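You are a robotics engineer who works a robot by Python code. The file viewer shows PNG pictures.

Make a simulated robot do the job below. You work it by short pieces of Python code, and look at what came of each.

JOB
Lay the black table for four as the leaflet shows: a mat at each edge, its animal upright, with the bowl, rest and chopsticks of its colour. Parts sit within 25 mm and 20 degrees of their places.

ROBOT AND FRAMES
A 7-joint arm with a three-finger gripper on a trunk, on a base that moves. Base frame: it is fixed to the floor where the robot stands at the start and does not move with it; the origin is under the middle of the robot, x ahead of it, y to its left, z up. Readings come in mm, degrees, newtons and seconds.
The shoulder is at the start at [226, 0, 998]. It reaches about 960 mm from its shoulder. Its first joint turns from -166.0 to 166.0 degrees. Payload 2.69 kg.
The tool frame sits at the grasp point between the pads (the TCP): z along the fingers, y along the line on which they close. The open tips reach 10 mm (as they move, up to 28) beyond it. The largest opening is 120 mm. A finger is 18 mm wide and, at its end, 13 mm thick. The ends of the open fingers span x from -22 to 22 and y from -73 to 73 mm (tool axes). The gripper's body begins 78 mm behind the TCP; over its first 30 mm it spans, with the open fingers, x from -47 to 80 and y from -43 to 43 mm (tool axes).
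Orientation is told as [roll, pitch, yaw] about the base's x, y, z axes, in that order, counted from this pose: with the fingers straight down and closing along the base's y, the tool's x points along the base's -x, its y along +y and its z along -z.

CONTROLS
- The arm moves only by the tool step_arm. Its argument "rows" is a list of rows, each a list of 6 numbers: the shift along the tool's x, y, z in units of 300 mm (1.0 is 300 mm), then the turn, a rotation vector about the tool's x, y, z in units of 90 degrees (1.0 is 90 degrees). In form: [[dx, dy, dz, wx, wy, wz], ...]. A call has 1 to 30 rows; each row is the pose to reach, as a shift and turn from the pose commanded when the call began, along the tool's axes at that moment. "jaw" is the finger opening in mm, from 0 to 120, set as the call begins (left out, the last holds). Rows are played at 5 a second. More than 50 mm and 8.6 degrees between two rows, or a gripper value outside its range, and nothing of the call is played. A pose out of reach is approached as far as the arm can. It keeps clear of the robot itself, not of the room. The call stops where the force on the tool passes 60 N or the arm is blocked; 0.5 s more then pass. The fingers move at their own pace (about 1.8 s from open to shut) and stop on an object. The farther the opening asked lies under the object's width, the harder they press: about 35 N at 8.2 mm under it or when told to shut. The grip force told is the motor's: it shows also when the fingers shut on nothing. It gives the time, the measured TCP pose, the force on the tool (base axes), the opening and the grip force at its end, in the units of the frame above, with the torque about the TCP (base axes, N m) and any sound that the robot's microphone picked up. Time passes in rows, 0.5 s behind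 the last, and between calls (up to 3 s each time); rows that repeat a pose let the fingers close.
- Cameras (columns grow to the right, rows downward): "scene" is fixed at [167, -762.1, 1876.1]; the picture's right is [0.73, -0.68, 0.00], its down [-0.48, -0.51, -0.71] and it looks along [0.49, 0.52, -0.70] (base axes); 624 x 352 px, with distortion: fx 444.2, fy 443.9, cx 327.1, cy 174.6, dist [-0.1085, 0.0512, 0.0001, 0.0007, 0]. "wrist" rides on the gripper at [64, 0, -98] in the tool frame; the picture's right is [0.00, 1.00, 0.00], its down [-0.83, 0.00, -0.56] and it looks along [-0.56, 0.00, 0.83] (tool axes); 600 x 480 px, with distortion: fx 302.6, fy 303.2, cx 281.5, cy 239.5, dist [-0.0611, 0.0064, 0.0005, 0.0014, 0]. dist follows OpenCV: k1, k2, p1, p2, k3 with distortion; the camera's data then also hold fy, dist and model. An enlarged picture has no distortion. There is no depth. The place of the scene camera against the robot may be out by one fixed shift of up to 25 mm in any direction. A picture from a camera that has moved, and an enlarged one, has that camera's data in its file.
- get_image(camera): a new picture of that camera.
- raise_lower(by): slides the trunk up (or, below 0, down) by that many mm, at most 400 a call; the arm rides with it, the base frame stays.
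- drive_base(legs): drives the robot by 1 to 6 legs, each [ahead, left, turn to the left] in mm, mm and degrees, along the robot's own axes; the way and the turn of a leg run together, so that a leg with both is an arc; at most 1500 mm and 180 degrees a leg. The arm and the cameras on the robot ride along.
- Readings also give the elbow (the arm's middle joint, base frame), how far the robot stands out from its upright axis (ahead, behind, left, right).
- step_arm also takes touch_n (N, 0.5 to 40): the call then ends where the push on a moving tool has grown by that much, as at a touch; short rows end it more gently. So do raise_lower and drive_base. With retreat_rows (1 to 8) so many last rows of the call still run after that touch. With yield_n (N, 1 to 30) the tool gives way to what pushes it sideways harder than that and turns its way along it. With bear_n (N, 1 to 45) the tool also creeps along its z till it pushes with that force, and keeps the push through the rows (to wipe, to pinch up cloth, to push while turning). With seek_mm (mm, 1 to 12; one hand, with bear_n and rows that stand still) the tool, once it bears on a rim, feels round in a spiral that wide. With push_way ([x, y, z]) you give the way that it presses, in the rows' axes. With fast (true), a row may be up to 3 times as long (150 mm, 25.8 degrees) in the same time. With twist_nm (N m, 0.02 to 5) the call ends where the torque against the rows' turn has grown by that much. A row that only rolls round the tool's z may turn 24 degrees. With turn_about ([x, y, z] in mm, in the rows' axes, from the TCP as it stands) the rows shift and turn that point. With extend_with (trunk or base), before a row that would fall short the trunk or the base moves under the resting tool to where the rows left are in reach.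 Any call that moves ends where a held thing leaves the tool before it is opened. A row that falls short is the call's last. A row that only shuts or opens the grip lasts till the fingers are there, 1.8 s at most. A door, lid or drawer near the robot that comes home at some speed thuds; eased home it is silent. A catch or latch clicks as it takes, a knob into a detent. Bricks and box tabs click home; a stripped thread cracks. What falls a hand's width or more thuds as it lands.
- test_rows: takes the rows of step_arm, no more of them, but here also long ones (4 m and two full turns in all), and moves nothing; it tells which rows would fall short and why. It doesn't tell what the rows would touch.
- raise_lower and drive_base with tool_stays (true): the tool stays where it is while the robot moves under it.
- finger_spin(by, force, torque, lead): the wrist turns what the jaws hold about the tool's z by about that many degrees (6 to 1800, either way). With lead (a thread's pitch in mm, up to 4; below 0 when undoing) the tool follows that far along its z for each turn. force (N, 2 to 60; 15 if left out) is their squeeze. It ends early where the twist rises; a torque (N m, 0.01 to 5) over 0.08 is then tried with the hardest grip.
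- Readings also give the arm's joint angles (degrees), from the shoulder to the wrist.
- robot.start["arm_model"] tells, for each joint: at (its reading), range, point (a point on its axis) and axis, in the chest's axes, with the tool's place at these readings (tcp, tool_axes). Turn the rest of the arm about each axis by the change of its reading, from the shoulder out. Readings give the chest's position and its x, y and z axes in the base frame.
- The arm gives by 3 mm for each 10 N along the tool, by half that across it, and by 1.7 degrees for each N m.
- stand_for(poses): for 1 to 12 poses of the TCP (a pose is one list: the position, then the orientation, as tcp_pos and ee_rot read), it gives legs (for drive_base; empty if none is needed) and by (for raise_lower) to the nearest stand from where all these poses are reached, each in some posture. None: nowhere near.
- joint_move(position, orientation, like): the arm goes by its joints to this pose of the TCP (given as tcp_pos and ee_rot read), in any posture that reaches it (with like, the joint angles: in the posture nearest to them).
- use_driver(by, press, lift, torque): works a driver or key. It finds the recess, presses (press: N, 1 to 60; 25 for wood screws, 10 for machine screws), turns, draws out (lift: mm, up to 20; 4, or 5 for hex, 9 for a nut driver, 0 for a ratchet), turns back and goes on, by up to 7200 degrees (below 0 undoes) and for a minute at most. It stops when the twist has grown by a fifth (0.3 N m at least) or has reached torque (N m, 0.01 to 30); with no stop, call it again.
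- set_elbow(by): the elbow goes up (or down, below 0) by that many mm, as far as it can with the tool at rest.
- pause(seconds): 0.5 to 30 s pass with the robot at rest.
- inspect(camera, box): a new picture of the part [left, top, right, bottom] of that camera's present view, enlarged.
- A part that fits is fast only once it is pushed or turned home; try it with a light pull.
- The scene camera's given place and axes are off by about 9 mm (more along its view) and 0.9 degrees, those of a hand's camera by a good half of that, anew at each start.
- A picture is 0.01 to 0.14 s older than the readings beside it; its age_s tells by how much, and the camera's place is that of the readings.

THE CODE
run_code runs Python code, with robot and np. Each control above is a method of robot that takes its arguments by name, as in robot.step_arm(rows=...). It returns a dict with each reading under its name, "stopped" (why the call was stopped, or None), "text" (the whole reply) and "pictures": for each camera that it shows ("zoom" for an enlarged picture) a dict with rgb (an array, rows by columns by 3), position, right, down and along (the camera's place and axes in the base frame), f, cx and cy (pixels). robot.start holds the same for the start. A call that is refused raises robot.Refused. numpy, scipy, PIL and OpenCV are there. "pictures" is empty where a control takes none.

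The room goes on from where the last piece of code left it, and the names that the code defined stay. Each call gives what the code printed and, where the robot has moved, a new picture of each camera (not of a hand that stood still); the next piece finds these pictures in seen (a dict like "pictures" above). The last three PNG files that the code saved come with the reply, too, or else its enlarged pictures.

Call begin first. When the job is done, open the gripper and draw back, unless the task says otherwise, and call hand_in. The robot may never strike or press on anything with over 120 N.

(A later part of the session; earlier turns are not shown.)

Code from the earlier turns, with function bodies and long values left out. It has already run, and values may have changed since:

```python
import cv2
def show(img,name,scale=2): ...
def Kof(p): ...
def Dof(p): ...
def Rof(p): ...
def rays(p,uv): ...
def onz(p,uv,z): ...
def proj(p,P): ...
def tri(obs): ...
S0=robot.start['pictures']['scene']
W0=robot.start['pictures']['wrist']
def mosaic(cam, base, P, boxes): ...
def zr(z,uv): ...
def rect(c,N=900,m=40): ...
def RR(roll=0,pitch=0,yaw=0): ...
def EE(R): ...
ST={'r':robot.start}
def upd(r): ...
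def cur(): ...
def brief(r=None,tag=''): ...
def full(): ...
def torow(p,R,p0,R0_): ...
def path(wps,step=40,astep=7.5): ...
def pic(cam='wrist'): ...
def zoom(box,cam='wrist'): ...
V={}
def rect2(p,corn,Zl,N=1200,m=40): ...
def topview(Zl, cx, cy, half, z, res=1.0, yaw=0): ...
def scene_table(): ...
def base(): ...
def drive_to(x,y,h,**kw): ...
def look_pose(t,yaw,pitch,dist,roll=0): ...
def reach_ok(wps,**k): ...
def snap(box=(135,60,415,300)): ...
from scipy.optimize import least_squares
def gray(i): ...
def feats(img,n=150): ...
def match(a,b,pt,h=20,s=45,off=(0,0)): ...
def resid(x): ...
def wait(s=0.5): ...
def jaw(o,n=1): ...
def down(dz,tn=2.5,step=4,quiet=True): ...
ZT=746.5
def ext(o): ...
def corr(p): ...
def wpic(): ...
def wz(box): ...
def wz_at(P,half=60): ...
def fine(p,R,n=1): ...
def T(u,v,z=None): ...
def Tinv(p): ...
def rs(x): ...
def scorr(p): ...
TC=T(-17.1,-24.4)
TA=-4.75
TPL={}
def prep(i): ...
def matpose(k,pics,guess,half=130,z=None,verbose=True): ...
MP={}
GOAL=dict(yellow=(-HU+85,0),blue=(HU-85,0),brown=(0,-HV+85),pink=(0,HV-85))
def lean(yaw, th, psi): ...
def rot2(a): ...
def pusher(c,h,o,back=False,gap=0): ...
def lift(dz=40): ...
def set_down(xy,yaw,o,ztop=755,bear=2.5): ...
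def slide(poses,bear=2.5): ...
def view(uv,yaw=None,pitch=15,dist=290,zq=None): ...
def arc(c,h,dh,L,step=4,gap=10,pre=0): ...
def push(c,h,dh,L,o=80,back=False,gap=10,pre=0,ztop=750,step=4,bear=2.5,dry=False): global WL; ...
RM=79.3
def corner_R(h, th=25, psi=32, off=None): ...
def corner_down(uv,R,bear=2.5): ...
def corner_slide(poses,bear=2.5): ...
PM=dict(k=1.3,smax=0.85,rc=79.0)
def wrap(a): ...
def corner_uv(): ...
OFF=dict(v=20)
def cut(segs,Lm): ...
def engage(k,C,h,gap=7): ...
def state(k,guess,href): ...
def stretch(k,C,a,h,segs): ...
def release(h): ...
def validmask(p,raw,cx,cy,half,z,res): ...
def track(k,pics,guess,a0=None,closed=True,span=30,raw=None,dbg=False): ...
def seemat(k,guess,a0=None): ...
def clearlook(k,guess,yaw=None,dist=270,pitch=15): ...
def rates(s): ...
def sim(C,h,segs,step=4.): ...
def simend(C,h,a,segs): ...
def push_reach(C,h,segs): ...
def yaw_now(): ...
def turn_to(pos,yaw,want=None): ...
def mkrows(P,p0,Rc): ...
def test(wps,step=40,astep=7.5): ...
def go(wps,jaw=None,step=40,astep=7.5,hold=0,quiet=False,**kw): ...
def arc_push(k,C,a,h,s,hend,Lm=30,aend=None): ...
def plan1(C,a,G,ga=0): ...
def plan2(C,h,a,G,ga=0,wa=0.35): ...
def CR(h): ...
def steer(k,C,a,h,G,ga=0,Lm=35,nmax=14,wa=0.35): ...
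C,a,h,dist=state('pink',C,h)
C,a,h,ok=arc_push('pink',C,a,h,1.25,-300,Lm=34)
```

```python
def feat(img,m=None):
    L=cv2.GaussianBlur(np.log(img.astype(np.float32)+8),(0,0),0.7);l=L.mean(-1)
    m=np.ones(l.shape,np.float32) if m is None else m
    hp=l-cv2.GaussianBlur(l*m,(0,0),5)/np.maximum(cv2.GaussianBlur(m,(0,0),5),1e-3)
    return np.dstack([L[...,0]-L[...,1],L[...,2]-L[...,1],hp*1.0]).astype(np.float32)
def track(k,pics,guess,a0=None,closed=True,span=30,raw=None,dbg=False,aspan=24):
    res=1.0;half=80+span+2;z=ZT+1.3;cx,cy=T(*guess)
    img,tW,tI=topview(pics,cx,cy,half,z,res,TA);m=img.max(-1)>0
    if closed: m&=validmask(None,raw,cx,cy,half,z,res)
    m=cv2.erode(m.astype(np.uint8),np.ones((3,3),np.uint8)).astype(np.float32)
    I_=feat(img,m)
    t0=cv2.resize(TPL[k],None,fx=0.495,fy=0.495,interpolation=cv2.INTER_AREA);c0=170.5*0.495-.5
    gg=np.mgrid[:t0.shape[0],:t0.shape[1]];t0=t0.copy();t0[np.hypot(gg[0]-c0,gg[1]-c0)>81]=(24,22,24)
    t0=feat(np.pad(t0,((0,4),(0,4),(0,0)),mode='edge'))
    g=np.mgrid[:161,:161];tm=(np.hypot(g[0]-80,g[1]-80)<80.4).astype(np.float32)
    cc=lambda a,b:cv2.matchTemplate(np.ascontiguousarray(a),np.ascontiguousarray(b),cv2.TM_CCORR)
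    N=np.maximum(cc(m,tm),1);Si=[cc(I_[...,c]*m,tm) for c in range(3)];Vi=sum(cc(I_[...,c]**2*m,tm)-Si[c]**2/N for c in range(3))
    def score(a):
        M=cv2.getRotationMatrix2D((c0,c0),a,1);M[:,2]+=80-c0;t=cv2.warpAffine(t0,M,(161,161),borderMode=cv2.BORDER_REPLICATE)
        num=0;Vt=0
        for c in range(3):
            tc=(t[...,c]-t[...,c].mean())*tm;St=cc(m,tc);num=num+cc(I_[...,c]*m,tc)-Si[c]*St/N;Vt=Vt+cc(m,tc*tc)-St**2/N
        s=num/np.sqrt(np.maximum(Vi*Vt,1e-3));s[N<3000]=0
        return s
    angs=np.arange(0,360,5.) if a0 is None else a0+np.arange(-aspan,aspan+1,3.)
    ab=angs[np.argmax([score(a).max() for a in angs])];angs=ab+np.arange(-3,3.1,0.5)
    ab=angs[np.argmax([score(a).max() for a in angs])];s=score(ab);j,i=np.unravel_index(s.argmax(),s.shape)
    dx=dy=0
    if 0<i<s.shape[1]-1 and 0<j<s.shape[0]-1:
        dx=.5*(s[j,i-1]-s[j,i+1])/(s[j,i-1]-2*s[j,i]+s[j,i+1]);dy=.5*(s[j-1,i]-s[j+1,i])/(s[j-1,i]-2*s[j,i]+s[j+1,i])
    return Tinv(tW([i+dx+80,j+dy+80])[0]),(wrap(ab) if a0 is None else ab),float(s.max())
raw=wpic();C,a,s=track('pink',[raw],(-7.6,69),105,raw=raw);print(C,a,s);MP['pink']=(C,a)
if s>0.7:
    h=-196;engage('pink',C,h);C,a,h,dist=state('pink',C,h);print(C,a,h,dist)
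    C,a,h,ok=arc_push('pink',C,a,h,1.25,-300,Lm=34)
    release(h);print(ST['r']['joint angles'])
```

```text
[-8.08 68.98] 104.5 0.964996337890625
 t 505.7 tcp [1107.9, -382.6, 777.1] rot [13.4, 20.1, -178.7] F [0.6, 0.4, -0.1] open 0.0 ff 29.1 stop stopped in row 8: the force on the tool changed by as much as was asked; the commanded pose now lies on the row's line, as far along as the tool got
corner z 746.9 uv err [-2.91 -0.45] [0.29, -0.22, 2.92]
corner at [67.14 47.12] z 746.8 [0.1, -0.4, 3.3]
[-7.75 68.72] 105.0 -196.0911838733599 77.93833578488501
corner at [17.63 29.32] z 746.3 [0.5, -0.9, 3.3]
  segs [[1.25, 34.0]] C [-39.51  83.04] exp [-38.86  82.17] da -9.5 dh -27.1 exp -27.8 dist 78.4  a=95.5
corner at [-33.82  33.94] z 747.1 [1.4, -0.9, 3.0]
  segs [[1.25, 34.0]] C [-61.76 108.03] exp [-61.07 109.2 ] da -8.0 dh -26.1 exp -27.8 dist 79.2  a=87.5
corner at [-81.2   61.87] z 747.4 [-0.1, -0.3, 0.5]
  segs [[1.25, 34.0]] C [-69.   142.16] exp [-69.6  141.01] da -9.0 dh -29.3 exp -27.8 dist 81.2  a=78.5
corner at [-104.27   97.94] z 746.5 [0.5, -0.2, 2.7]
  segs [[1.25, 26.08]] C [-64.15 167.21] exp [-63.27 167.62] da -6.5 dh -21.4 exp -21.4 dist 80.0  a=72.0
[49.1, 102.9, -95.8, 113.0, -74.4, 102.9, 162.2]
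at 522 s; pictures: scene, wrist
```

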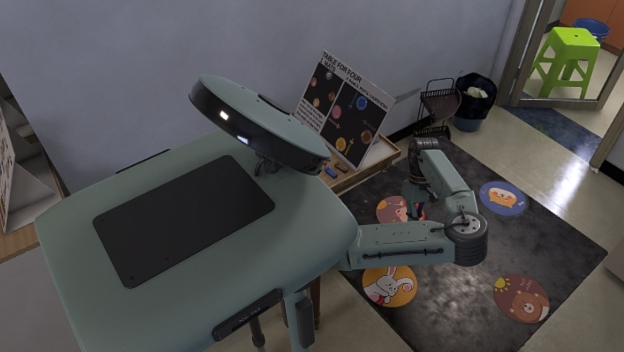

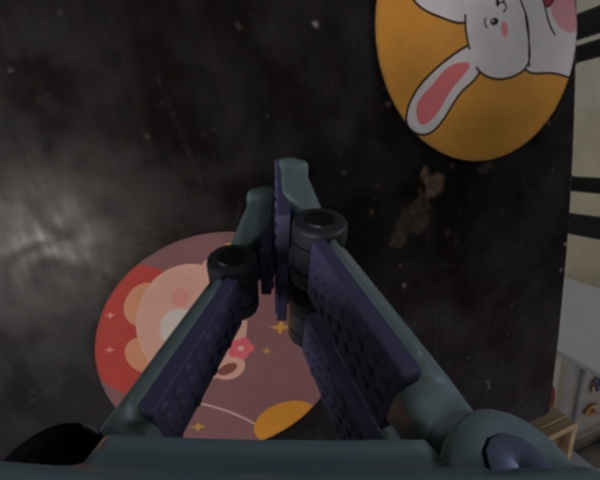

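```python
lift(30)
print(turn_to(T(-130,130,860),20,want=-130))
C,a=seemat('pink',C);print(C,a);MP['pink']=(C,a)
PM['rho']=0.27
h=15;print(simend(C,h,a,[(1.25,135)]));ok,t=push_reach(C,h,[(1.25,135)]);print(t)
if ok:
    engage('pink',C,h);C,a,h,dist=state('pink',C,h);print(C,a,h,dist)
    C,a,h,ok=arc_push('pink',C,a,h,1.25,-97,Lm=34)
    release(h);lift(30);print(ST['r']['joint angles'])
    print(plan1(C,a,GOAL['pink'],0))
```

```text
turned 302 j [60.3, 95.1, -77.8, 129.8, -78.2, 95.8, -134.0]
True
[-64.97 168.6 ] 72.5
(array([ 31.4 , 104.44]), np.float64(-95.57771568164475), np.float64(37.16297551787929))
every row is in reach
 t 538.4 tcp [878.6, -280.4, 776.0] rot [13.3, 20.1, 32.7] F [0.6, 0.3, 0.9] open 0.0 ff 28.8 stop stopped in row 8: the force on the tool changed by as much as was asked; the commanded pose now lies on the row's line, as far along as the tool got
corner z 745.9 uv err [-0.02  1.04] [-0.13, -0.03, 2.02]
corner at [-141.5   149.39] z 746.9 [-2.1, 0.1, 3.8]
[-61.39 169.1 ] 72.5 13.827250202773428 82.4976337650786
corner at [-106.17  191.68] z 746.0 [-1.3, 0.3, 3.8]
  segs [[1.25, 34.0]] C [-28.26 169.77] exp [-27.72 172.96] da -11.0 dh -29.5 exp -27.8 dist 80.9  a=61.5
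corner at [-56.19 213.12] z 746.9 [-1.4, 0.6, 2.7]
  segs [[1.25, 34.0]] C [ -2.62 156.12] exp [  2.95 156.53] da -12.0 dh -31.1 exp -27.8 dist 78.2  a=49.5
corner at [ -4.12 203.51] z 746.7 [-0.4, 0.2, 1.7]
  segs [[1.25, 34.0]] C [ 16.74 127.36] exp [ 17.27 128.67] da -11.5 dh -27.9 exp -27.8 dist 79.0  a=38.0
corner at [ 31.2  179.88] z 746.6 [-1.1, 0.4, 2.9]
  segs [[1.25, 27.25]] C [ 22.1  100.28] exp [ 21.85 100.58] da -8.0 dh -21.8 exp -22.3 dist 80.1  a=30.0
[53.9, 98.5, -88.9, 107.7, -74.0, 65.5, -50.3]
(array([116.56,   0.45, 175.03]), (array([ -0.  , 269.51]), np.float64(69.65342670579727), np.float64(0.13941414017305576)))
at 555 s; pictures: scene, wrist
```

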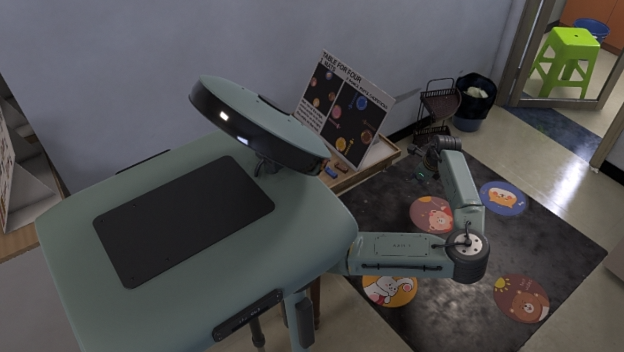

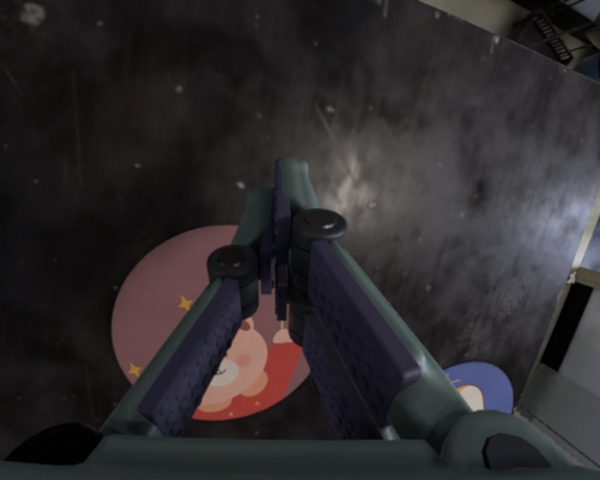

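```python
print(turn_to(T(55,30,860),130,want=90))
C,a=seemat('pink',C);print(C,a);MP['pink']=(C,a)
x,e=plan1(C,a,GOAL['pink'],0);print(x,e);ok,t=push_reach(C,x[0],[(x[1],x[2]+5)]);print(t)
if ok:
    engage('pink',C,x[0]);C,a,h,dist=state('pink',C,x[0]);print(C,a,h,dist)
    C,a,h,ok=steer('pink',C,a,h,GOAL['pink'],0)
    release(h);lift(25);print(ST['r']['joint angles'])
    clearlook('pink',C,100,pitch=5)
```

```text
turned -150 j [52.9, 109.7, -96.8, 90.8, -70.2, 83.2, 80.6]
True
[22.2  98.08] 30.5
[116.91   0.45 177.45] (array([ -0.  , 269.51]), np.float64(69.15151383729605), np.float64(0.13812169062946467))
every row is in reach
 t 566.6 tcp [1094.7, -417.1, 776.6] rot [13.3, 20.2, 134.6] F [-0.4, 0.4, 0.7] open 0.0 ff 27.7 stop stopped in row 9: the force on the tool changed by as much as was asked; the commanded pose now lies on the row's line, as far along as the tool got
corner z 746.4 uv err [-1.52 -1.5 ] [-0.14, -0.25, 2.35]
corner at [56.39 28.72] z 746.4 [0.4, -2.0, 2.4]
[ 21.17 100.6 ] 30.5 116.09688985070608 80.04348836662237
corner at [30.3  56.03] z 746.8 [-0.4, -2.0, 4.2]
  segs [[0.44, 35.0]] C [  7.17 132.66] exp [  5.92 132.17] da -5.0 dh -9.3 exp -9.1 dist 80.0  a=25.5
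corner at [ 7.39 87.27] z 745.9 [0.9, -1.7, 2.6]
  segs [[0.41, 35.0]] C [ -1.13 166.27] exp [ -2.84 166.25] da -5.0 dh -10.6 exp -8.5 dist 79.5  a=20.5
corner at [ -4.97 122.3 ] z 746.2 [0.8, -1.1, 2.7]
  segs [[0.29, 35.0]] C [ -6.48 200.53] exp [ -4.94 201.1 ] da -1.5 dh -5.0 exp -5.9 dist 78.2  a=19.0
corner at [-19.48 158.49] z 747.3 [0.5, -1.8, 3.3]
  segs [[0.52, 34.79], [0.68, 0.21]] C [ -7.63 235.22] exp [ -6.72 235.6 ] da -6.0 dh -9.9 exp -11.1 dist 77.6  a=13.0
corner at [-36.8  200.33] z 747.1 [0.4, -1.8, 3.0]
  segs [[0.89, 17.61], [0.88, 17.61]] C [  3.55 271.06] exp [  0.01 269.64] da -8.5 dh -20.9 exp -19.8 dist 81.4  a=4.5
[28.9, 110.3, -103.2, 94.5, -65.5, 99.1, 159.1]
pink uv [  2.18 270.69] ang 4.5 scale 0.989 inl 47
at 586 s; pictures: scene, wrist, 669_zoom.png, 670_zoom.png
```

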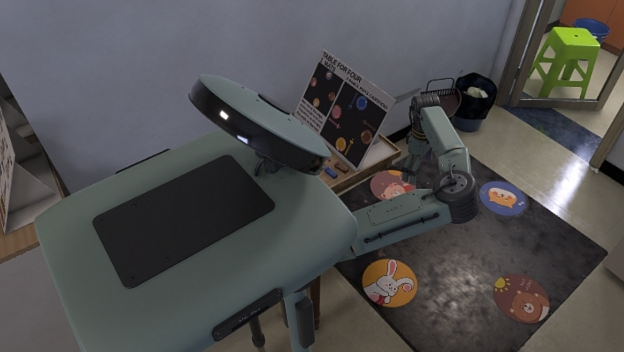

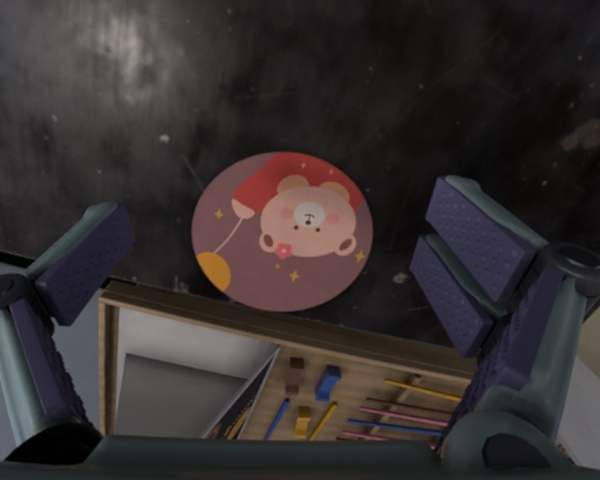

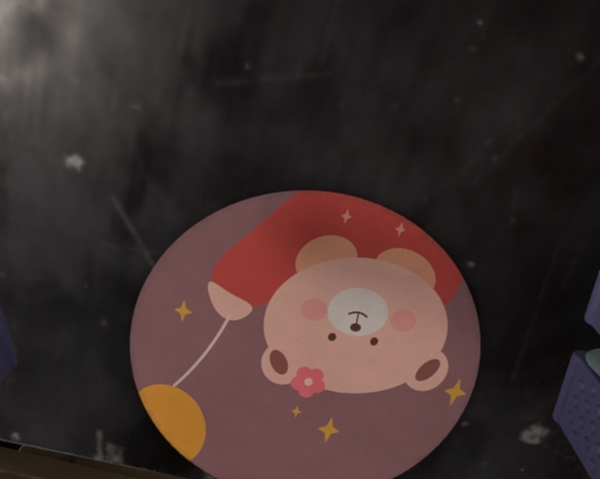

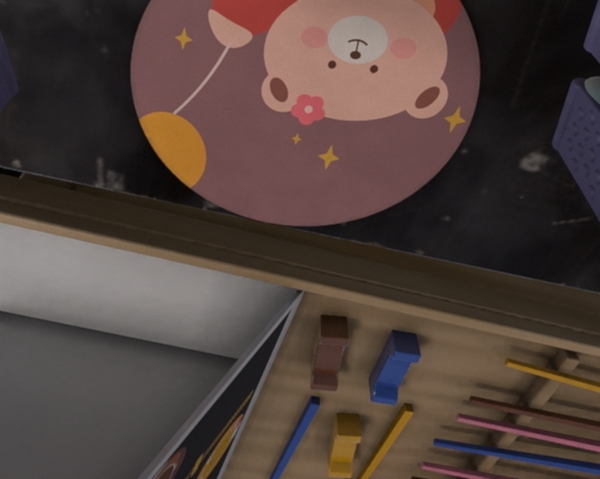

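```python
jaw(0);OFF.update(v=5)
print(turn_to(T(-100,-200,870),-10,want=-120))
C,a=seemat('brown',MP['brown'][0]);print(C,a)
h=2;ok,t=push_reach(C,h,[(0,10)]);print(t)
if ok:
    engage('brown',C,h);C,a,h,dist=state('brown',C,h);print(C,a,h,dist)
    if C[0]<-2: C,a,h,dist=stretch('brown',C,a,h,[(0.0,-C[0])])
    release(h);lift(25);clearlook('brown',C,-40)
go([(T(-200,0,960),RR(0,0,-30))],quiet=True)
drive_to(130,-20,TA);wait(1)
def table_view(name='a.png'):
    Zt=[scorr(z) for z in scene_table()]
    img,tW,tI=topview(Zt,*TC,380,ZT+1,0.7,TA);img=np.ascontiguousarray((img*1.4).clip(0,255).astype(np.uint8))
    show(img,name,1);return Zt,img,tI
Zt,_,_=table_view()
for k in GOAL: matpose(k,Zt,GOAL[k])
```

```text
turned 250 j [89.7, 94.3, -78.7, 103.8, -83.0, 99.8, -159.6]
True
[  -9.48 -268.27] 0.8295468301531863
would fall short: row 2, 3, 4, 5, 6, 7 (row 2: joint 6, 7 at its end (1 is at the shoulder); short by 5.0 mm and 1.0 degrees; another posture of the arm reaches the last pose; with extend_with the robot looks for a place from which the rows are in reach)
base [126.5, -23.6, -4.7] None
yellow uv [-269.05    3.79] ang 3.9 scale 0.992 inl 42
blue uv [264.76   0.22] ang -7.6 scale 0.996 inl 69
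brown uv [  -9.73 -268.14] ang 1.7 scale 0.993 inl 98
pink uv [  3.07 271.59] ang 4.5 scale 1.009 inl 36
at 602 s; pictures: scene, wrist, a.png
```

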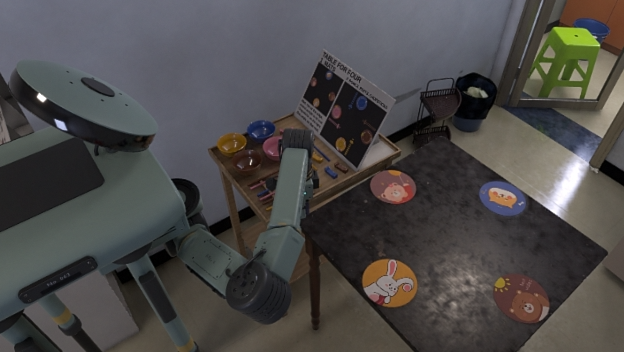

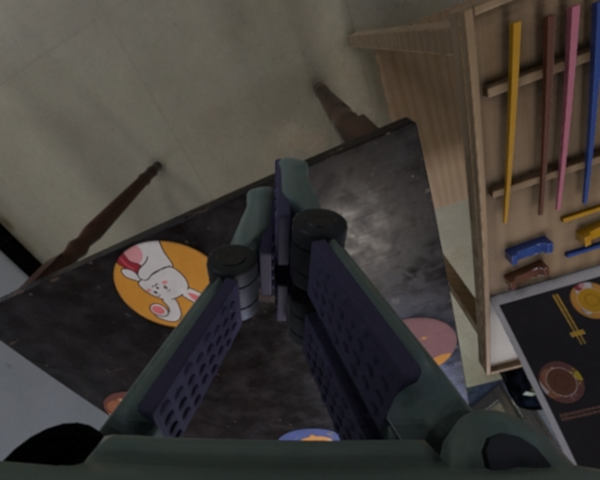

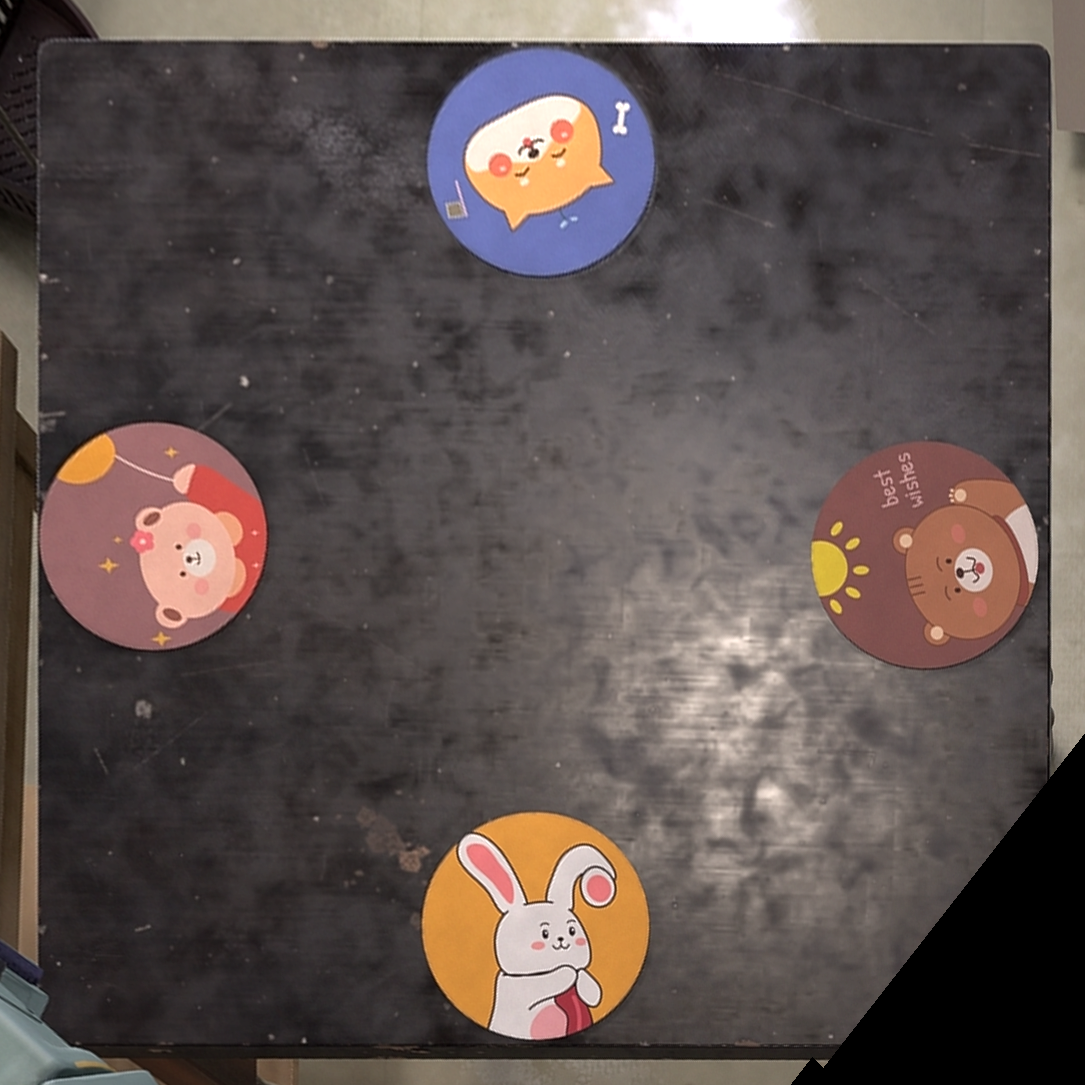

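```python
drive_to(*T(-720,-120),TA);wait(1)
OFF.update(v=0)
print(turn_to(T(-110,-260,870),-10,want=-120))
C,a=seemat('brown',MP['brown'][0]);print(C,a)
h=-3;ok,t=push_reach(C,h,[(0,10)]);print(t)
if ok:
    engage('brown',C,h);C,a,h,dist=state('brown',C,h);print(C,a,h,dist)
    if C[0]<-2: C,a,h,dist=stretch('brown',C,a,h,[(0.0,-C[0])])
    release(h);lift(25);clearlook('brown',C,-40)
```

```text
base [291.2, -484.8, -4.7] None
turned 20 j [81.1, 98.6, -80.3, 120.4, -77.5, 94.1, -134.2]
True
[ -10.6  -269.16] 1.3295468301531863
every row is in reach
 t 614.9 tcp [889.2, -688.6, 776.9] rot [13.6, 20.2, -4.9] F [-0.5, -0.7, 0.3] open 0.0 ff 22.9 stop stopped in row 9: the force on the tool changed by as much as was asked; the commanded pose now lies on the row's line, as far along as the tool got
corner z 746.7 uv err [-1.49  0.59] [-0.01, -0.32, 2.22]
corner at [ -88.45 -265.6 ] z 747.3 [-0.5, 0.6, 0.5]
[  -8.77 -269.66] 1.3295468301531863 -2.9221829512771365 79.78234459274009
corner at [ -81.09 -267.75] z 746.6 [-0.6, -0.7, 2.8]
  segs [[0.0, 8.77]] C [  -0.71 -268.69] exp [  -0.01 -270.11] da 0.5 dh 2.3 exp 0.0 dist 80.4  a=1.8
brown uv [   0.23 -268.46] ang 2.3 scale 0.984 inl 64
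at 623 s; pictures: scene, wrist, 708_zoom.png, 709_zoom.png
```

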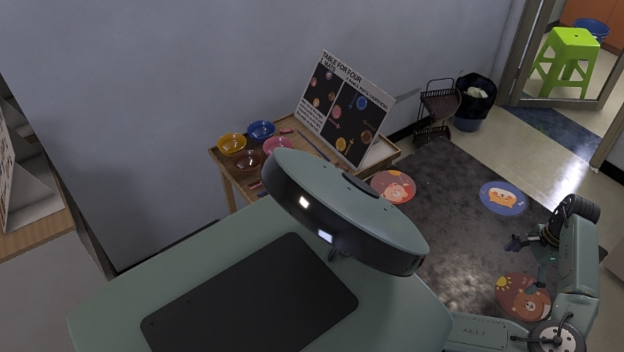

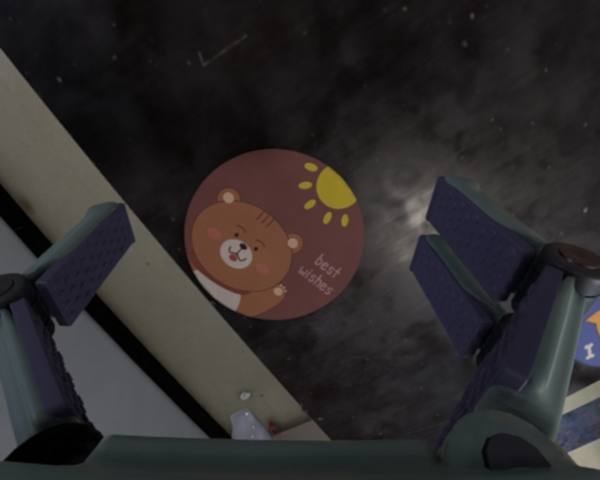

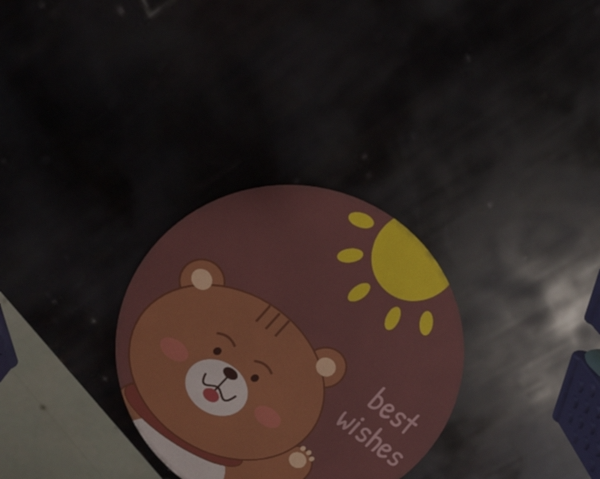

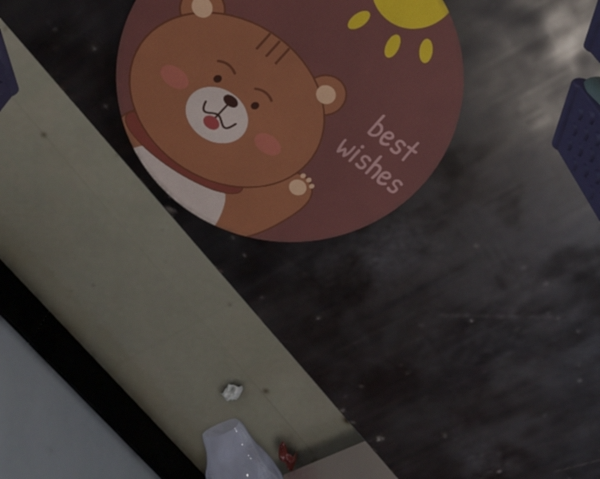

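```python
p=wpic();print('right wall',onz(p,[[30,228],[120,322],[215,425]],0))
go([(T(-170,-150,950),RR(0,0,-20))],quiet=True)
drive_to(200,20,TA);wait(1);brief()
TV={}
for nm,w in [('a',([800,140,930],RR(0,25,-5))),('b',([800,310,950],RR(0,25,-5))),('c',([900,310,950],RR(0,10,-5))),('d',([900,140,930],RR(0,10,-5))),('e',([860,220,930],RR(0,15,-95))),('f',([820,180,930],RR(0,5,60)))]:
    ok,t=reach_ok([w])
    if not ok: print(nm,t);continue
    go([w]);wait(1.2);TV[nm]=[wz([130,0,430,240]),wz([130,195,430,435]),wpic()]
show(np.vstack([np.hstack([TV[k][2]['rgb'] for k in 'abc']),np.hstack([TV[k][2]['rgb'] if k in TV else 0*TV['a'][2]['rgb'] for k in 'def'])]),'a.png',1)
```

```text
right wall [[  597.78 -1526.36     0.  ]
 [ 1067.87 -1562.35    -0.  ]
 [ 1706.23 -1650.54     0.  ]]
base [199.3, 11.2, -4.6] None
 t 629.9 tcp [743.1, -69.0, 949.3] rot [0.1, 0.1, -20.1] F [-0.4, 0.0, -0.4] open 119.4 ff 0.1 stop None
 t 631.6 tcp [797.3, 139.1, 927.6] rot [-0.4, 25.3, -5.3] F [-0.6, -0.4, 0.1] open 119.4 ff 0.0 stop None
 t 634.2 tcp [803.3, 308.6, 952.3] rot [-0.2, 24.9, -5.1] F [-0.1, -0.9, -0.1] open 119.4 ff 0.1 stop None
 t 636.3 tcp [899.2, 311.4, 951.5] rot [-0.2, 10.3, -5.0] F [0.0, 0.0, 0.4] open 119.4 ff 0.0 stop None
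 t 639.0 tcp [899.3, 139.8, 927.9] rot [0.3, 9.9, -5.0] F [0.3, 0.1, 1.5] open 119.4 ff 0.2 stop None
 t 643.1 tcp [857.1, 221.1, 934.7] rot [-0.1, 14.9, -95.3] F [-0.2, 0.4, -1.2] open 119.4 ff 0.2 stop None
 t 649.1 tcp [823.1, 181.8, 930.2] rot [0.1, 4.7, 60.3] F [0.6, 0.2, -0.6] open 119.4 ff 0.0 stop None
at 650 s; pictures: scene, wrist, a.png
```

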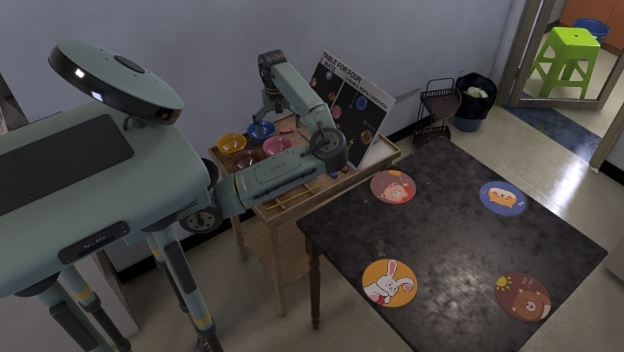

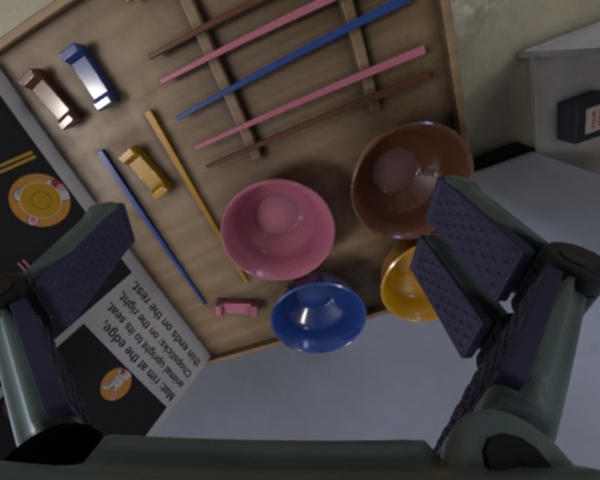

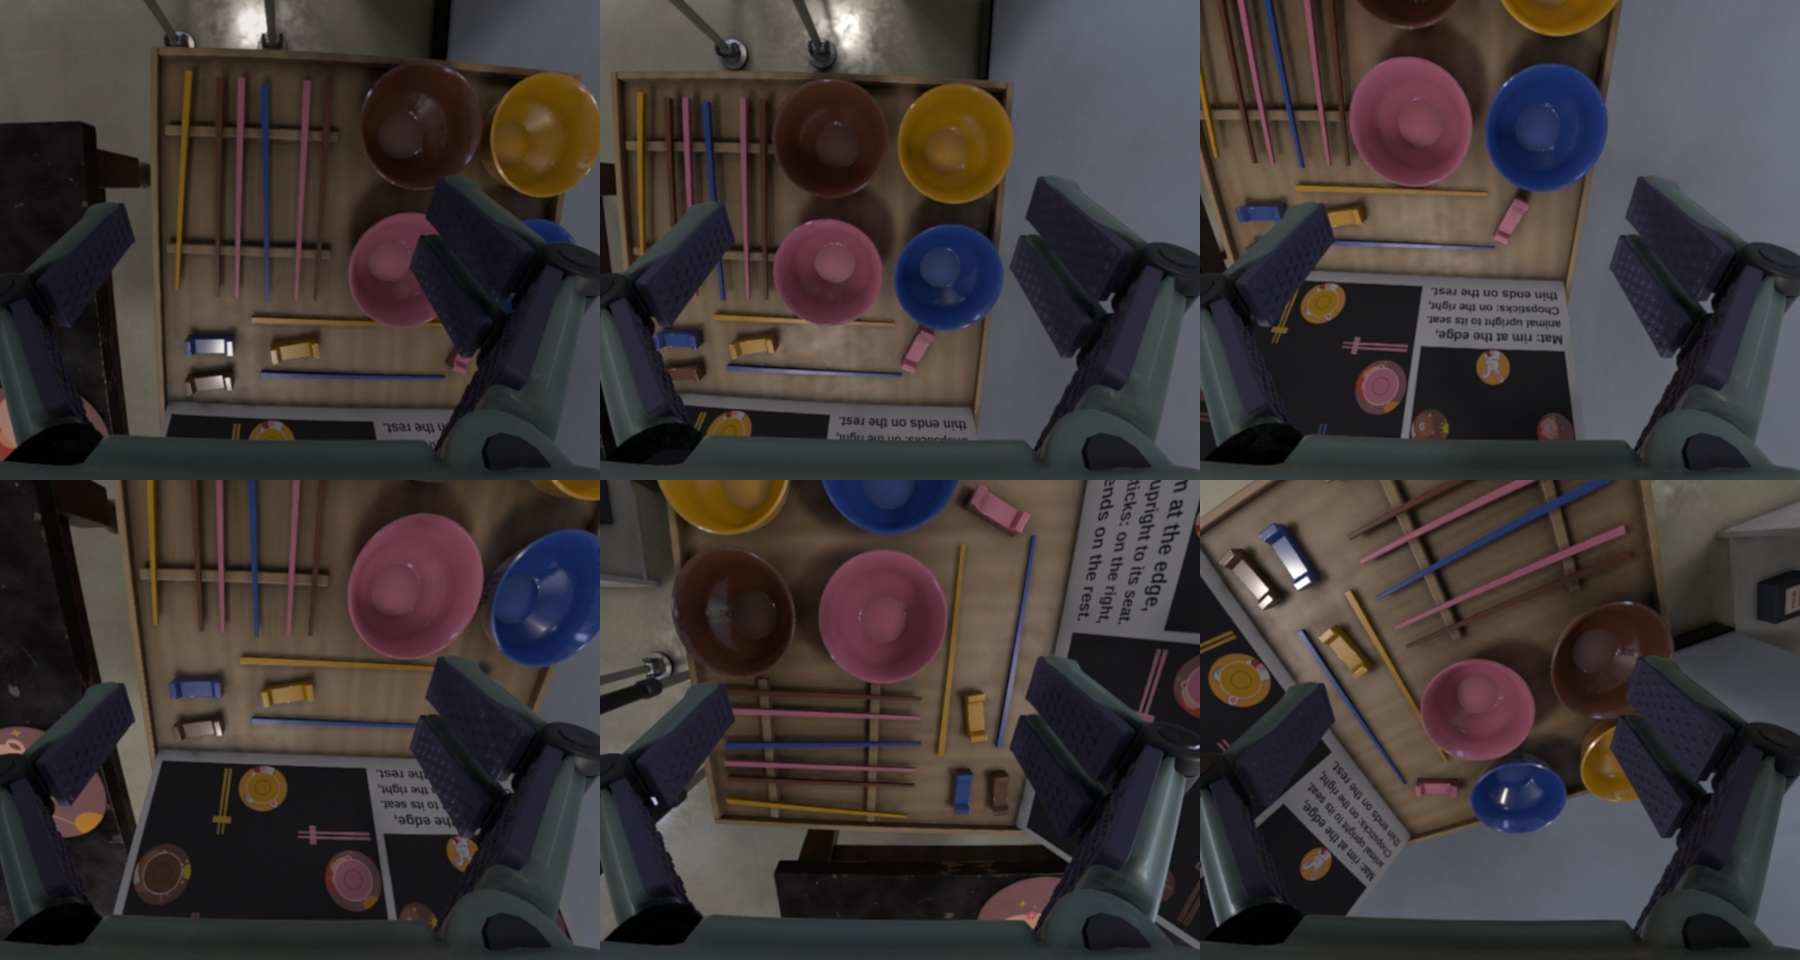

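```python
W={k:v[2] for k,v in TV.items()};t2=corr(V['t2']);t3=corr(V['t3']);t1=corr(V['t1']);Sc=scorr(S0)
def tr(name,*o):
    X,e=tri(list(o));print(name,X,np.round(e,1));return X
LF=dict(bl=tr('leaf bottom left',(t2,[431,182]),(t3,[387,157]),(Sc,[294,115]),(W['c'],[367,282])),
 br=tr('leaf bottom right',(t2,[155,172]),(t3,[66,152]),(W['d'],[158,272]),(W['e'],[417,349])),
 tl=tr('leaf top left',(t2,[433,384]),(t3,[381,387]),(Sc,[324,49])),
 tr=tr('leaf top right',(t2,[139,378]),(Sc,[395,100])))
tr('yel stick thick',(W['a'],[253,320]),(W['d'],[241,180]),(W['e'],[341,274]),(W['f'],[148,112]))
tr('yel stick thin',(W['b'],[294,324]),(W['c'],[287,194]),(W['e'],[363,65]))
tr('blue stick thick',(W['a'],[262,374]),(W['d'],[253,241]),(W['e'],[400,266]),(W['f'],[101,151]))
tr('blue stick thin',(W['b'],[301,374]),(W['c'],[294,247]),(W['e'],[433,56]))
tr('rack blue thick',(W['a'],[265,84]),(W['b'],[107,102]),(W['e'],[127,266]))
tr('rack blue thin',(W['a'],[267,303]),(W['d'],[257,157]),(W['e'],[321,264]),(W['f'],[177,119]))
tr('tray corner nr',(W['a'],[150,47]),(W['b'],[13,72]),(W['e'],[116,349]))
tr('tray corner nl',(W['b'],[413,83]),(t1,[490,82]))
def rimfit(views,c0,z0=800,r0=55):
    # edge search along radial lines, several rounds
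    x=np.array([c0[0],c0[1],z0,r0],float)
    for it,sp in enumerate((14,7,4)):
        O=[]
        for p in views:
            im=cv2.GaussianBlur(np.log(p['rgb'].astype(np.float32)+10),(0,0),0.8)
            for t in np.radians(np.arange(0,360,5)):
                rr=x[3]+np.arange(-sp,sp,0.25);P=np.c_[x[0]+rr*np.cos(t),x[1]+rr*np.sin(t),0*rr+x[2]];uv=proj(p,P).astype(np.float32)
                H,Wd=im.shape[:2]
                if uv.min()<2 or uv[:,0].max()>Wd-3 or uv[:,1].max()>H-3: continue
                s=cv2.remap(im,uv[None,:,0],uv[None,:,1],cv2.INTER_LINEAR)[0];g=np.linalg.norm(s[4:]-s[:-4],axis=1);i=g.argmax()
                if g[i]>0.08: O.append((p['position'],rays(p,uv[i+2])[0]))
        o=np.array([a for a,_ in O]);d=np.array([b for _,b in O])
        def f(x):
            P=o+d*((x[2]-o[:,2])/d[:,2])[:,None];return np.hypot(P[:,0]-x[0],P[:,1]-x[1])-x[3]
        x=least_squares(f,x,loss='cauchy',f_scale=0.7).x
    return x,np.median(np.abs(f(x))),len(o)
for nm,o in dict(pink=[(W['b'],[228,272]),(W['c'],[211,121]),(W['e'],[283,136]),(W['f'],[278,229])],blue=[(W['b'],[349,277]),(W['c'],[347,128]),(W['f'],[318,317])],brown=[(W['b'],[231,138]),(W['a'],[422,125]),(W['e'],[134,132])],yellow=[(W['b'],[355,144]),(W['a'],[548,135])]).items():
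    X=tri(o)[0];print(nm,X,rimfit([p for p,_ in o],X[:2],X[2]))
```

```text
leaf bottom left [1077.24  415.15  713.57] [1.9 1.9 1.7 1.3]
leaf bottom right [1018.93   -9.78  724.91] [2.5 1.7 1.8 2.2]
leaf top left [1225.29  391.74  981.02] [2.3 0.5 2.2]
leaf top right [1166.85  -26.73  983.73] [0.8 0.8]
yel stick thick [921.43 100.42 721.38] [1.4 0.9 0.7 1.7]
yel stick thin [948.07 317.56 715.87] [0.6 0.1 0.6]
blue stick thick [991.63 104.02 717.81] [1.2 0.5 0.9 2.4]
blue stick thin [1016.12  321.67  716.3 ] [0.7 0.2 0.9]
rack blue thick [678.48 134.7  731.77] [0.7 0.8 1.4]
rack blue thin [897.61 119.88 732.98] [2.2 0.3 0.4 2.4]
tray corner nr [630.4   22.   724.84] [1.6 3.6 5. ]
tray corner nl [683.68 461.86 727.78] [0.4 0.4]
pink [863.43 254.26 763.05] (array([863.85, 254.03, 771.08,  54.99]), np.float64(0.5215737880170579), 286)
blue [877.91 376.39 764.19] (array([878.67, 375.4 , 768.63,  55.3 ]), np.float64(0.6773542735223579), 216)
brown [735.02 271.31 767.7 ] (array([736.75, 268.7 , 775.54,  52.33]), np.float64(1.1754579601217614), 215)
yellow [749.59 385.08 774.8 ] (array([749.17, 389.41, 767.95,  55.18]), np.float64(0.8903308292905443), 134)
at 650 s; pictures: none, as the robot has not moved
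```

```python
print('left wall',onz(W['b'],[[392,5],[385,65]],0),onz(corr(W0),[[438,3],[362,245]],60))
BW=dict(pink=[863.8,254.0],blue=[878.7,375.4],brown=[736,269],yellow=[749.2,389.4]);ZR=769.
def rimxy(p,c0,z=ZR,r0=55,mask=None):
    x=np.array([c0[0],c0[1],r0],float);im=cv2.GaussianBlur(np.log(p['rgb'].astype(np.float32)+10),(0,0),0.8)
    for sp in (8,4):
        Q=[]
        for t in np.radians(np.arange(0,360,4)):
            rr=x[2]+np.arange(-sp,sp,0.2);P=np.c_[x[0]+rr*np.cos(t),x[1]+rr*np.sin(t),0*rr+z];uv=proj(p,P).astype(np.float32)
            H,Wd=im.shape[:2]
            if uv.min()<2 or uv[:,0].max()>Wd-3 or uv[:,1].max()>H-3: continue
            s=cv2.remap(im,uv[None,:,0],uv[None,:,1],cv2.INTER_LINEAR)[0];g=np.linalg.norm(s[4:]-s[:-4],axis=1);i=g.argmax()
            if g[i]>0.06: Q.append(P[i+2,:2])
        Q=np.array(Q);f=lambda x:np.r_[np.hypot(Q[:,0]-x[0],Q[:,1]-x[1])-x[2],(x[2]-r0)*2]
        x=least_squares(f,x,loss='cauchy',f_scale=0.5).x
    return x,float(np.median(np.abs(f(x)))),len(Q)
def overlay(p,curves,name,scale=1.5,gain=1.5):
    im=np.ascontiguousarray((cv2.resize(p['rgb'],None,fx=scale,fy=scale,interpolation=cv2.INTER_CUBIC)*gain).clip(0,255).astype(np.uint8))
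    for P in curves: cv2.polylines(im,[np.int32(((proj(p,P)+.5)*scale-.5).round())],False,(0,255,0),1)
    if name: show(im,name,1)
    return im
def circ(c,r,z): t=np.radians(np.arange(0,361,5));return np.c_[c[0]+r*np.cos(t),c[1]+r*np.sin(t),0*t+z]
Rb=RR(0,-15,38);c=BW['blue'];g=np.r_[c,ZR]+Rb[:,2]*3
print(test([(g-Rb[:,2]*130,Rb),(g,Rb)]))
go([(np.r_[g[:2]-[60,50],930],RR(0,15,38))]);wait(1);pa=wpic()
go([(g-Rb[:,2]*80,Rb)],step=25);wait(1);pb=wpic()
print(rimfit([pa,pb,W['c'],W['b']],c,ZR));xa=rimxy(pa,c);xb=rimxy(pb,c);print(xa,xb)
show(np.hstack([overlay(pa,[circ(xa[0],xa[0][2],ZR)],None),overlay(pb,[circ(xb[0],xb[0][2],ZR)],None)]),'a.png',1)
```

```text
left wall [[201.55 726.7    0.  ]
 [392.71 693.69   0.  ]] [[ 245.11  703.42   60.  ]
 [1043.47  616.04   60.  ]]
every row is in reach
 t 651.5 tcp [819.7, 323.3, 929.2] rot [-0.2, 15.2, 37.7] F [0.0, -0.6, -0.5] open 119.4 ff 0.1 stop None
 t 653.8 tcp [862.1, 364.4, 842.8] rot [-0.1, -15.1, 38.2] F [0.0, 0.4, 0.2] open 119.4 ff 0.0 stop None
(array([877.63, 374.14, 773.9 ,  54.15]), np.float64(0.6483520672180241), 288)
(array([877.68, 374.35,  55.21]), 0.3003723448784541, 90) (array([880.62, 376.55,  55.87]), 0.23619553044152752, 90)
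at 655 s; pictures: scene, wrist, a.png
```

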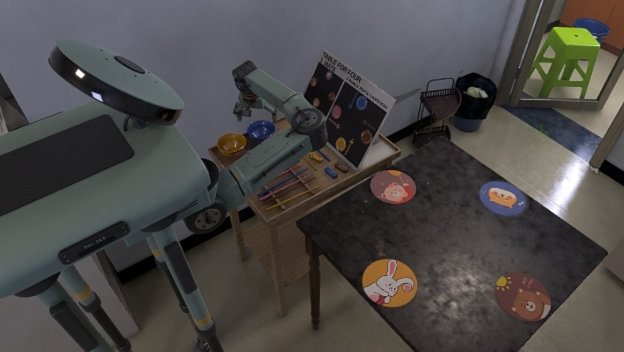

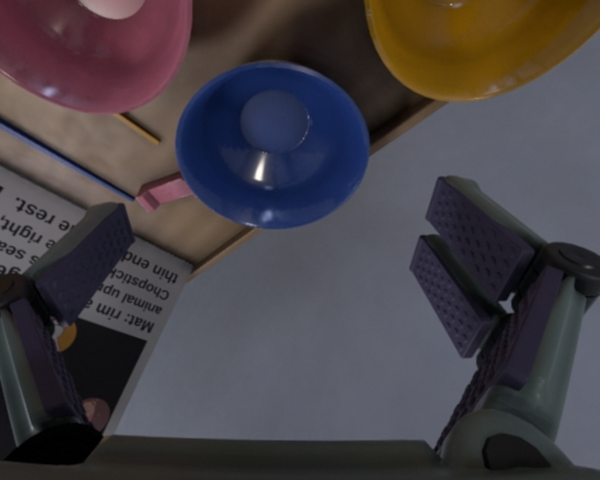

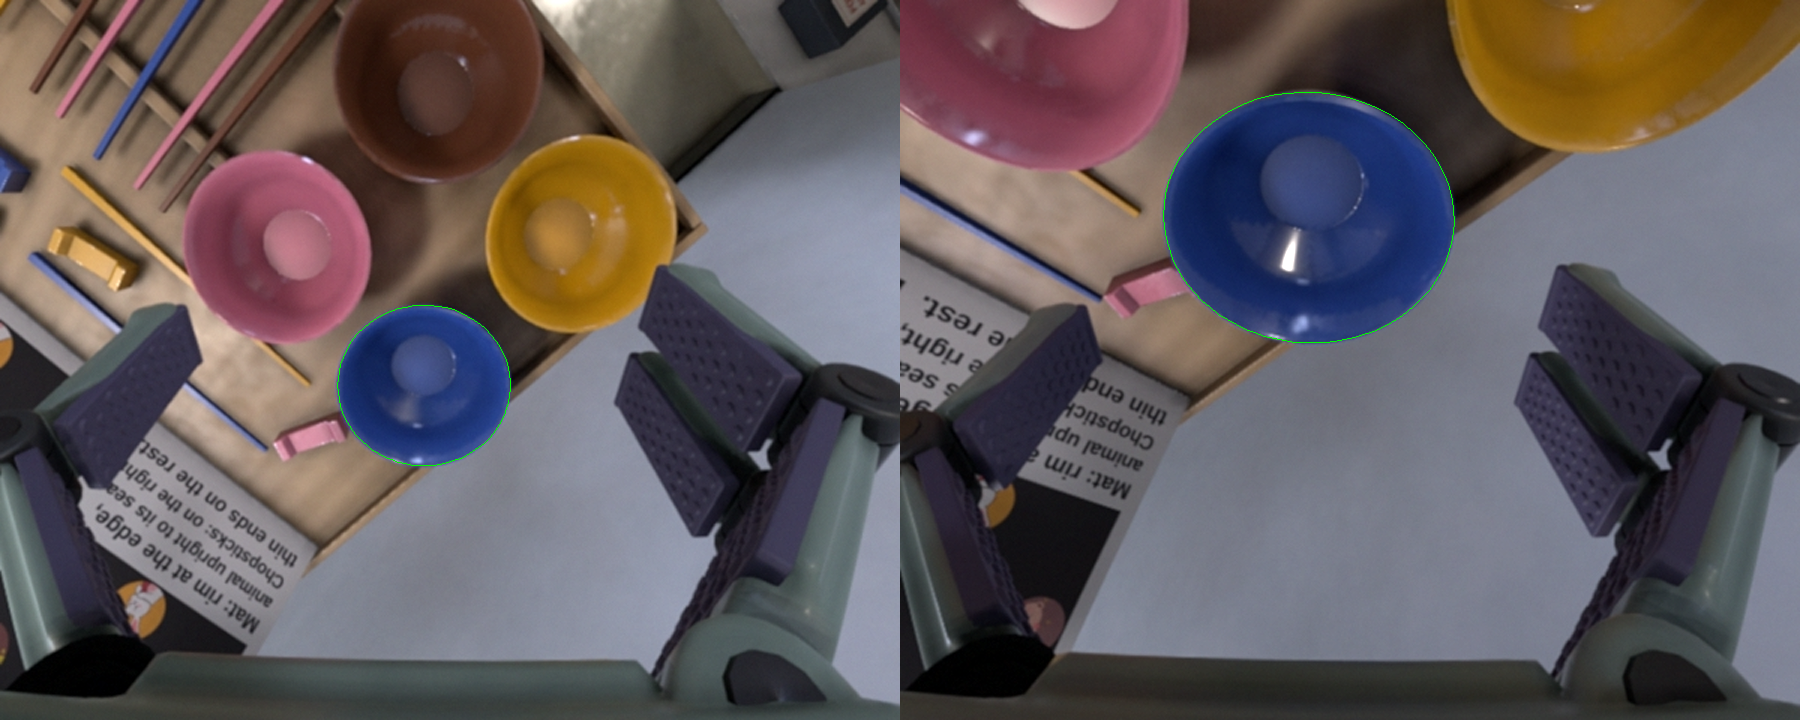

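```python
ZR=773.
def approach(g,R,back=45,tn=3,step=6):
    go([(g-R[:,2]*back,R)],step=20,quiet=True);fine(g-R[:,2]*back,R)
    r=go([(g,R)],step=step,touch_n=tn);return r
c=[877.5,374.3];g=np.r_[c,ZR]+Rb[:,2]*6
r=approach(g,Rb)
w0=wpic();show(w0['rgb'],'a.png',1)
if not r['stopped']:
    r=jaw(101,4);brief();wait(0.5);print(ST['r'].get('mean force'))
    p,R=cur();go([(p+[0,0,15],R)],step=5);r=wait(1.0);print(r.get('mean force'),r['torque'],r['opening'],r['finger_force'])
```

```text
t 659.3 tcp [878.2, 376.7, 766.4] rot [0.0, -15.1, 38.3] F [-0.4, -0.3, 0.3] open 119.4 ff 0.0 stop None
 t 661.0 tcp [878.3, 376.6, 766.6] rot [0.1, -15.1, 38.3] F [0.8, -1.1, 1.6] open 105.0 ff 14.5 stop None
[0.24, -0.49, 0.59]
 t 662.5 tcp [879.3, 375.7, 780.7] rot [0.0, -15.1, 38.3] F [-0.4, -0.2, -1.4] open 105.0 ff 14.5 stop None
[-0.15, -0.11, -1.49] [-0.04, 0.0, 0.02] 105.0 14.7
at 663 s; pictures: scene, wrist, a.png
```

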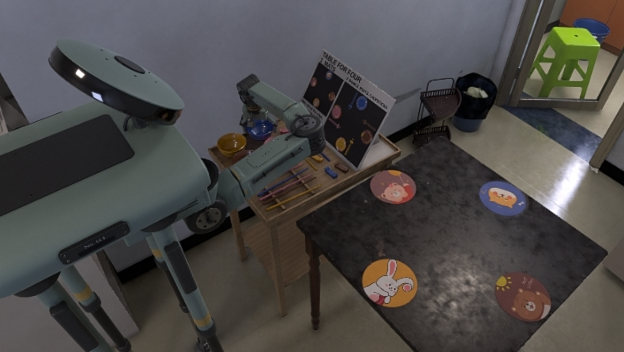

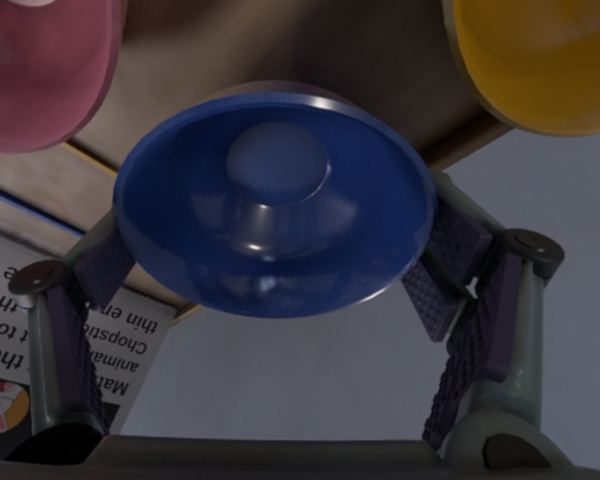

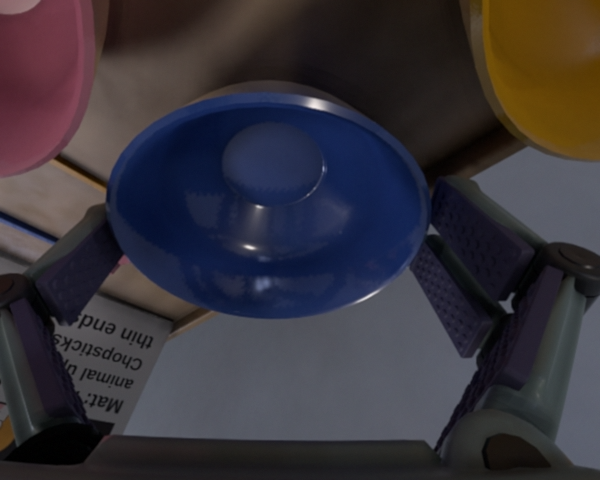

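```python
jaw(97.5,3);wait(0.5);brief()
def bowl_in_hand(zgrasp,c):
    p,R=cur();z=ZR+p[2]-zgrasp;x=rimxy(wpic(),c,z,54.3);q=R.T@(np.r_[x[0][:2],z]-p);print('in hand',q,x);return q
qh=bowl_in_hand(766.6,cur()[0][:2]-Rb[:2,2]*6)
p,R=cur();go([([p[0],p[1],890],R)],step=20,quiet=True)
def ahead(d,l=0,z=900): b=base();return np.r_[b[:2]+rot2(b[2])@[d,l],z]
go([(ahead(600,60,900),RR(0,-15,-5))],step=25,astep=5)
drive_to(*T(-684,10),TA);wait(1);brief();print(Tinv(base()[:2]))
Rp=RR(0,-15,-5);tg=T(*(np.array(GOAL['blue'])+[-1,0]),ZT+1.3+(ZR-712))-Rp@qh;print(tg)
print(test([(tg+[0,0,60],Rp),(tg-[0,0,8],Rp)]))
```

```text
t 664.9 tcp [879.7, 375.8, 781.0] rot [0.0, -15.1, 38.3] F [0.7, -1.0, -0.9] open 105.0 ff 34.3 stop None
in hand [ 1.7   2.11 -7.09] (array([875.66, 375.3 ,  53.74]), 0.38910917183245886, 90)
 t 670.0 tcp [799.6, 20.0, 902.2] rot [0.1, -14.7, -5.1] F [0.4, 0.0, -1.6] open 105.0 ff 33.7 stop None
base [333.8, -366.8, -4.8] None
 t 674.4 tcp [935.6, -361.2, 901.9] rot [0.0, -14.7, -5.2] F [-0.9, -0.2, -2.7] open 105.0 ff 33.5 stop None
[-689.61    3.62]
[1288.7  -452.2   802.39]
every row is in reach
at 674 s; pictures: scene, wrist
```

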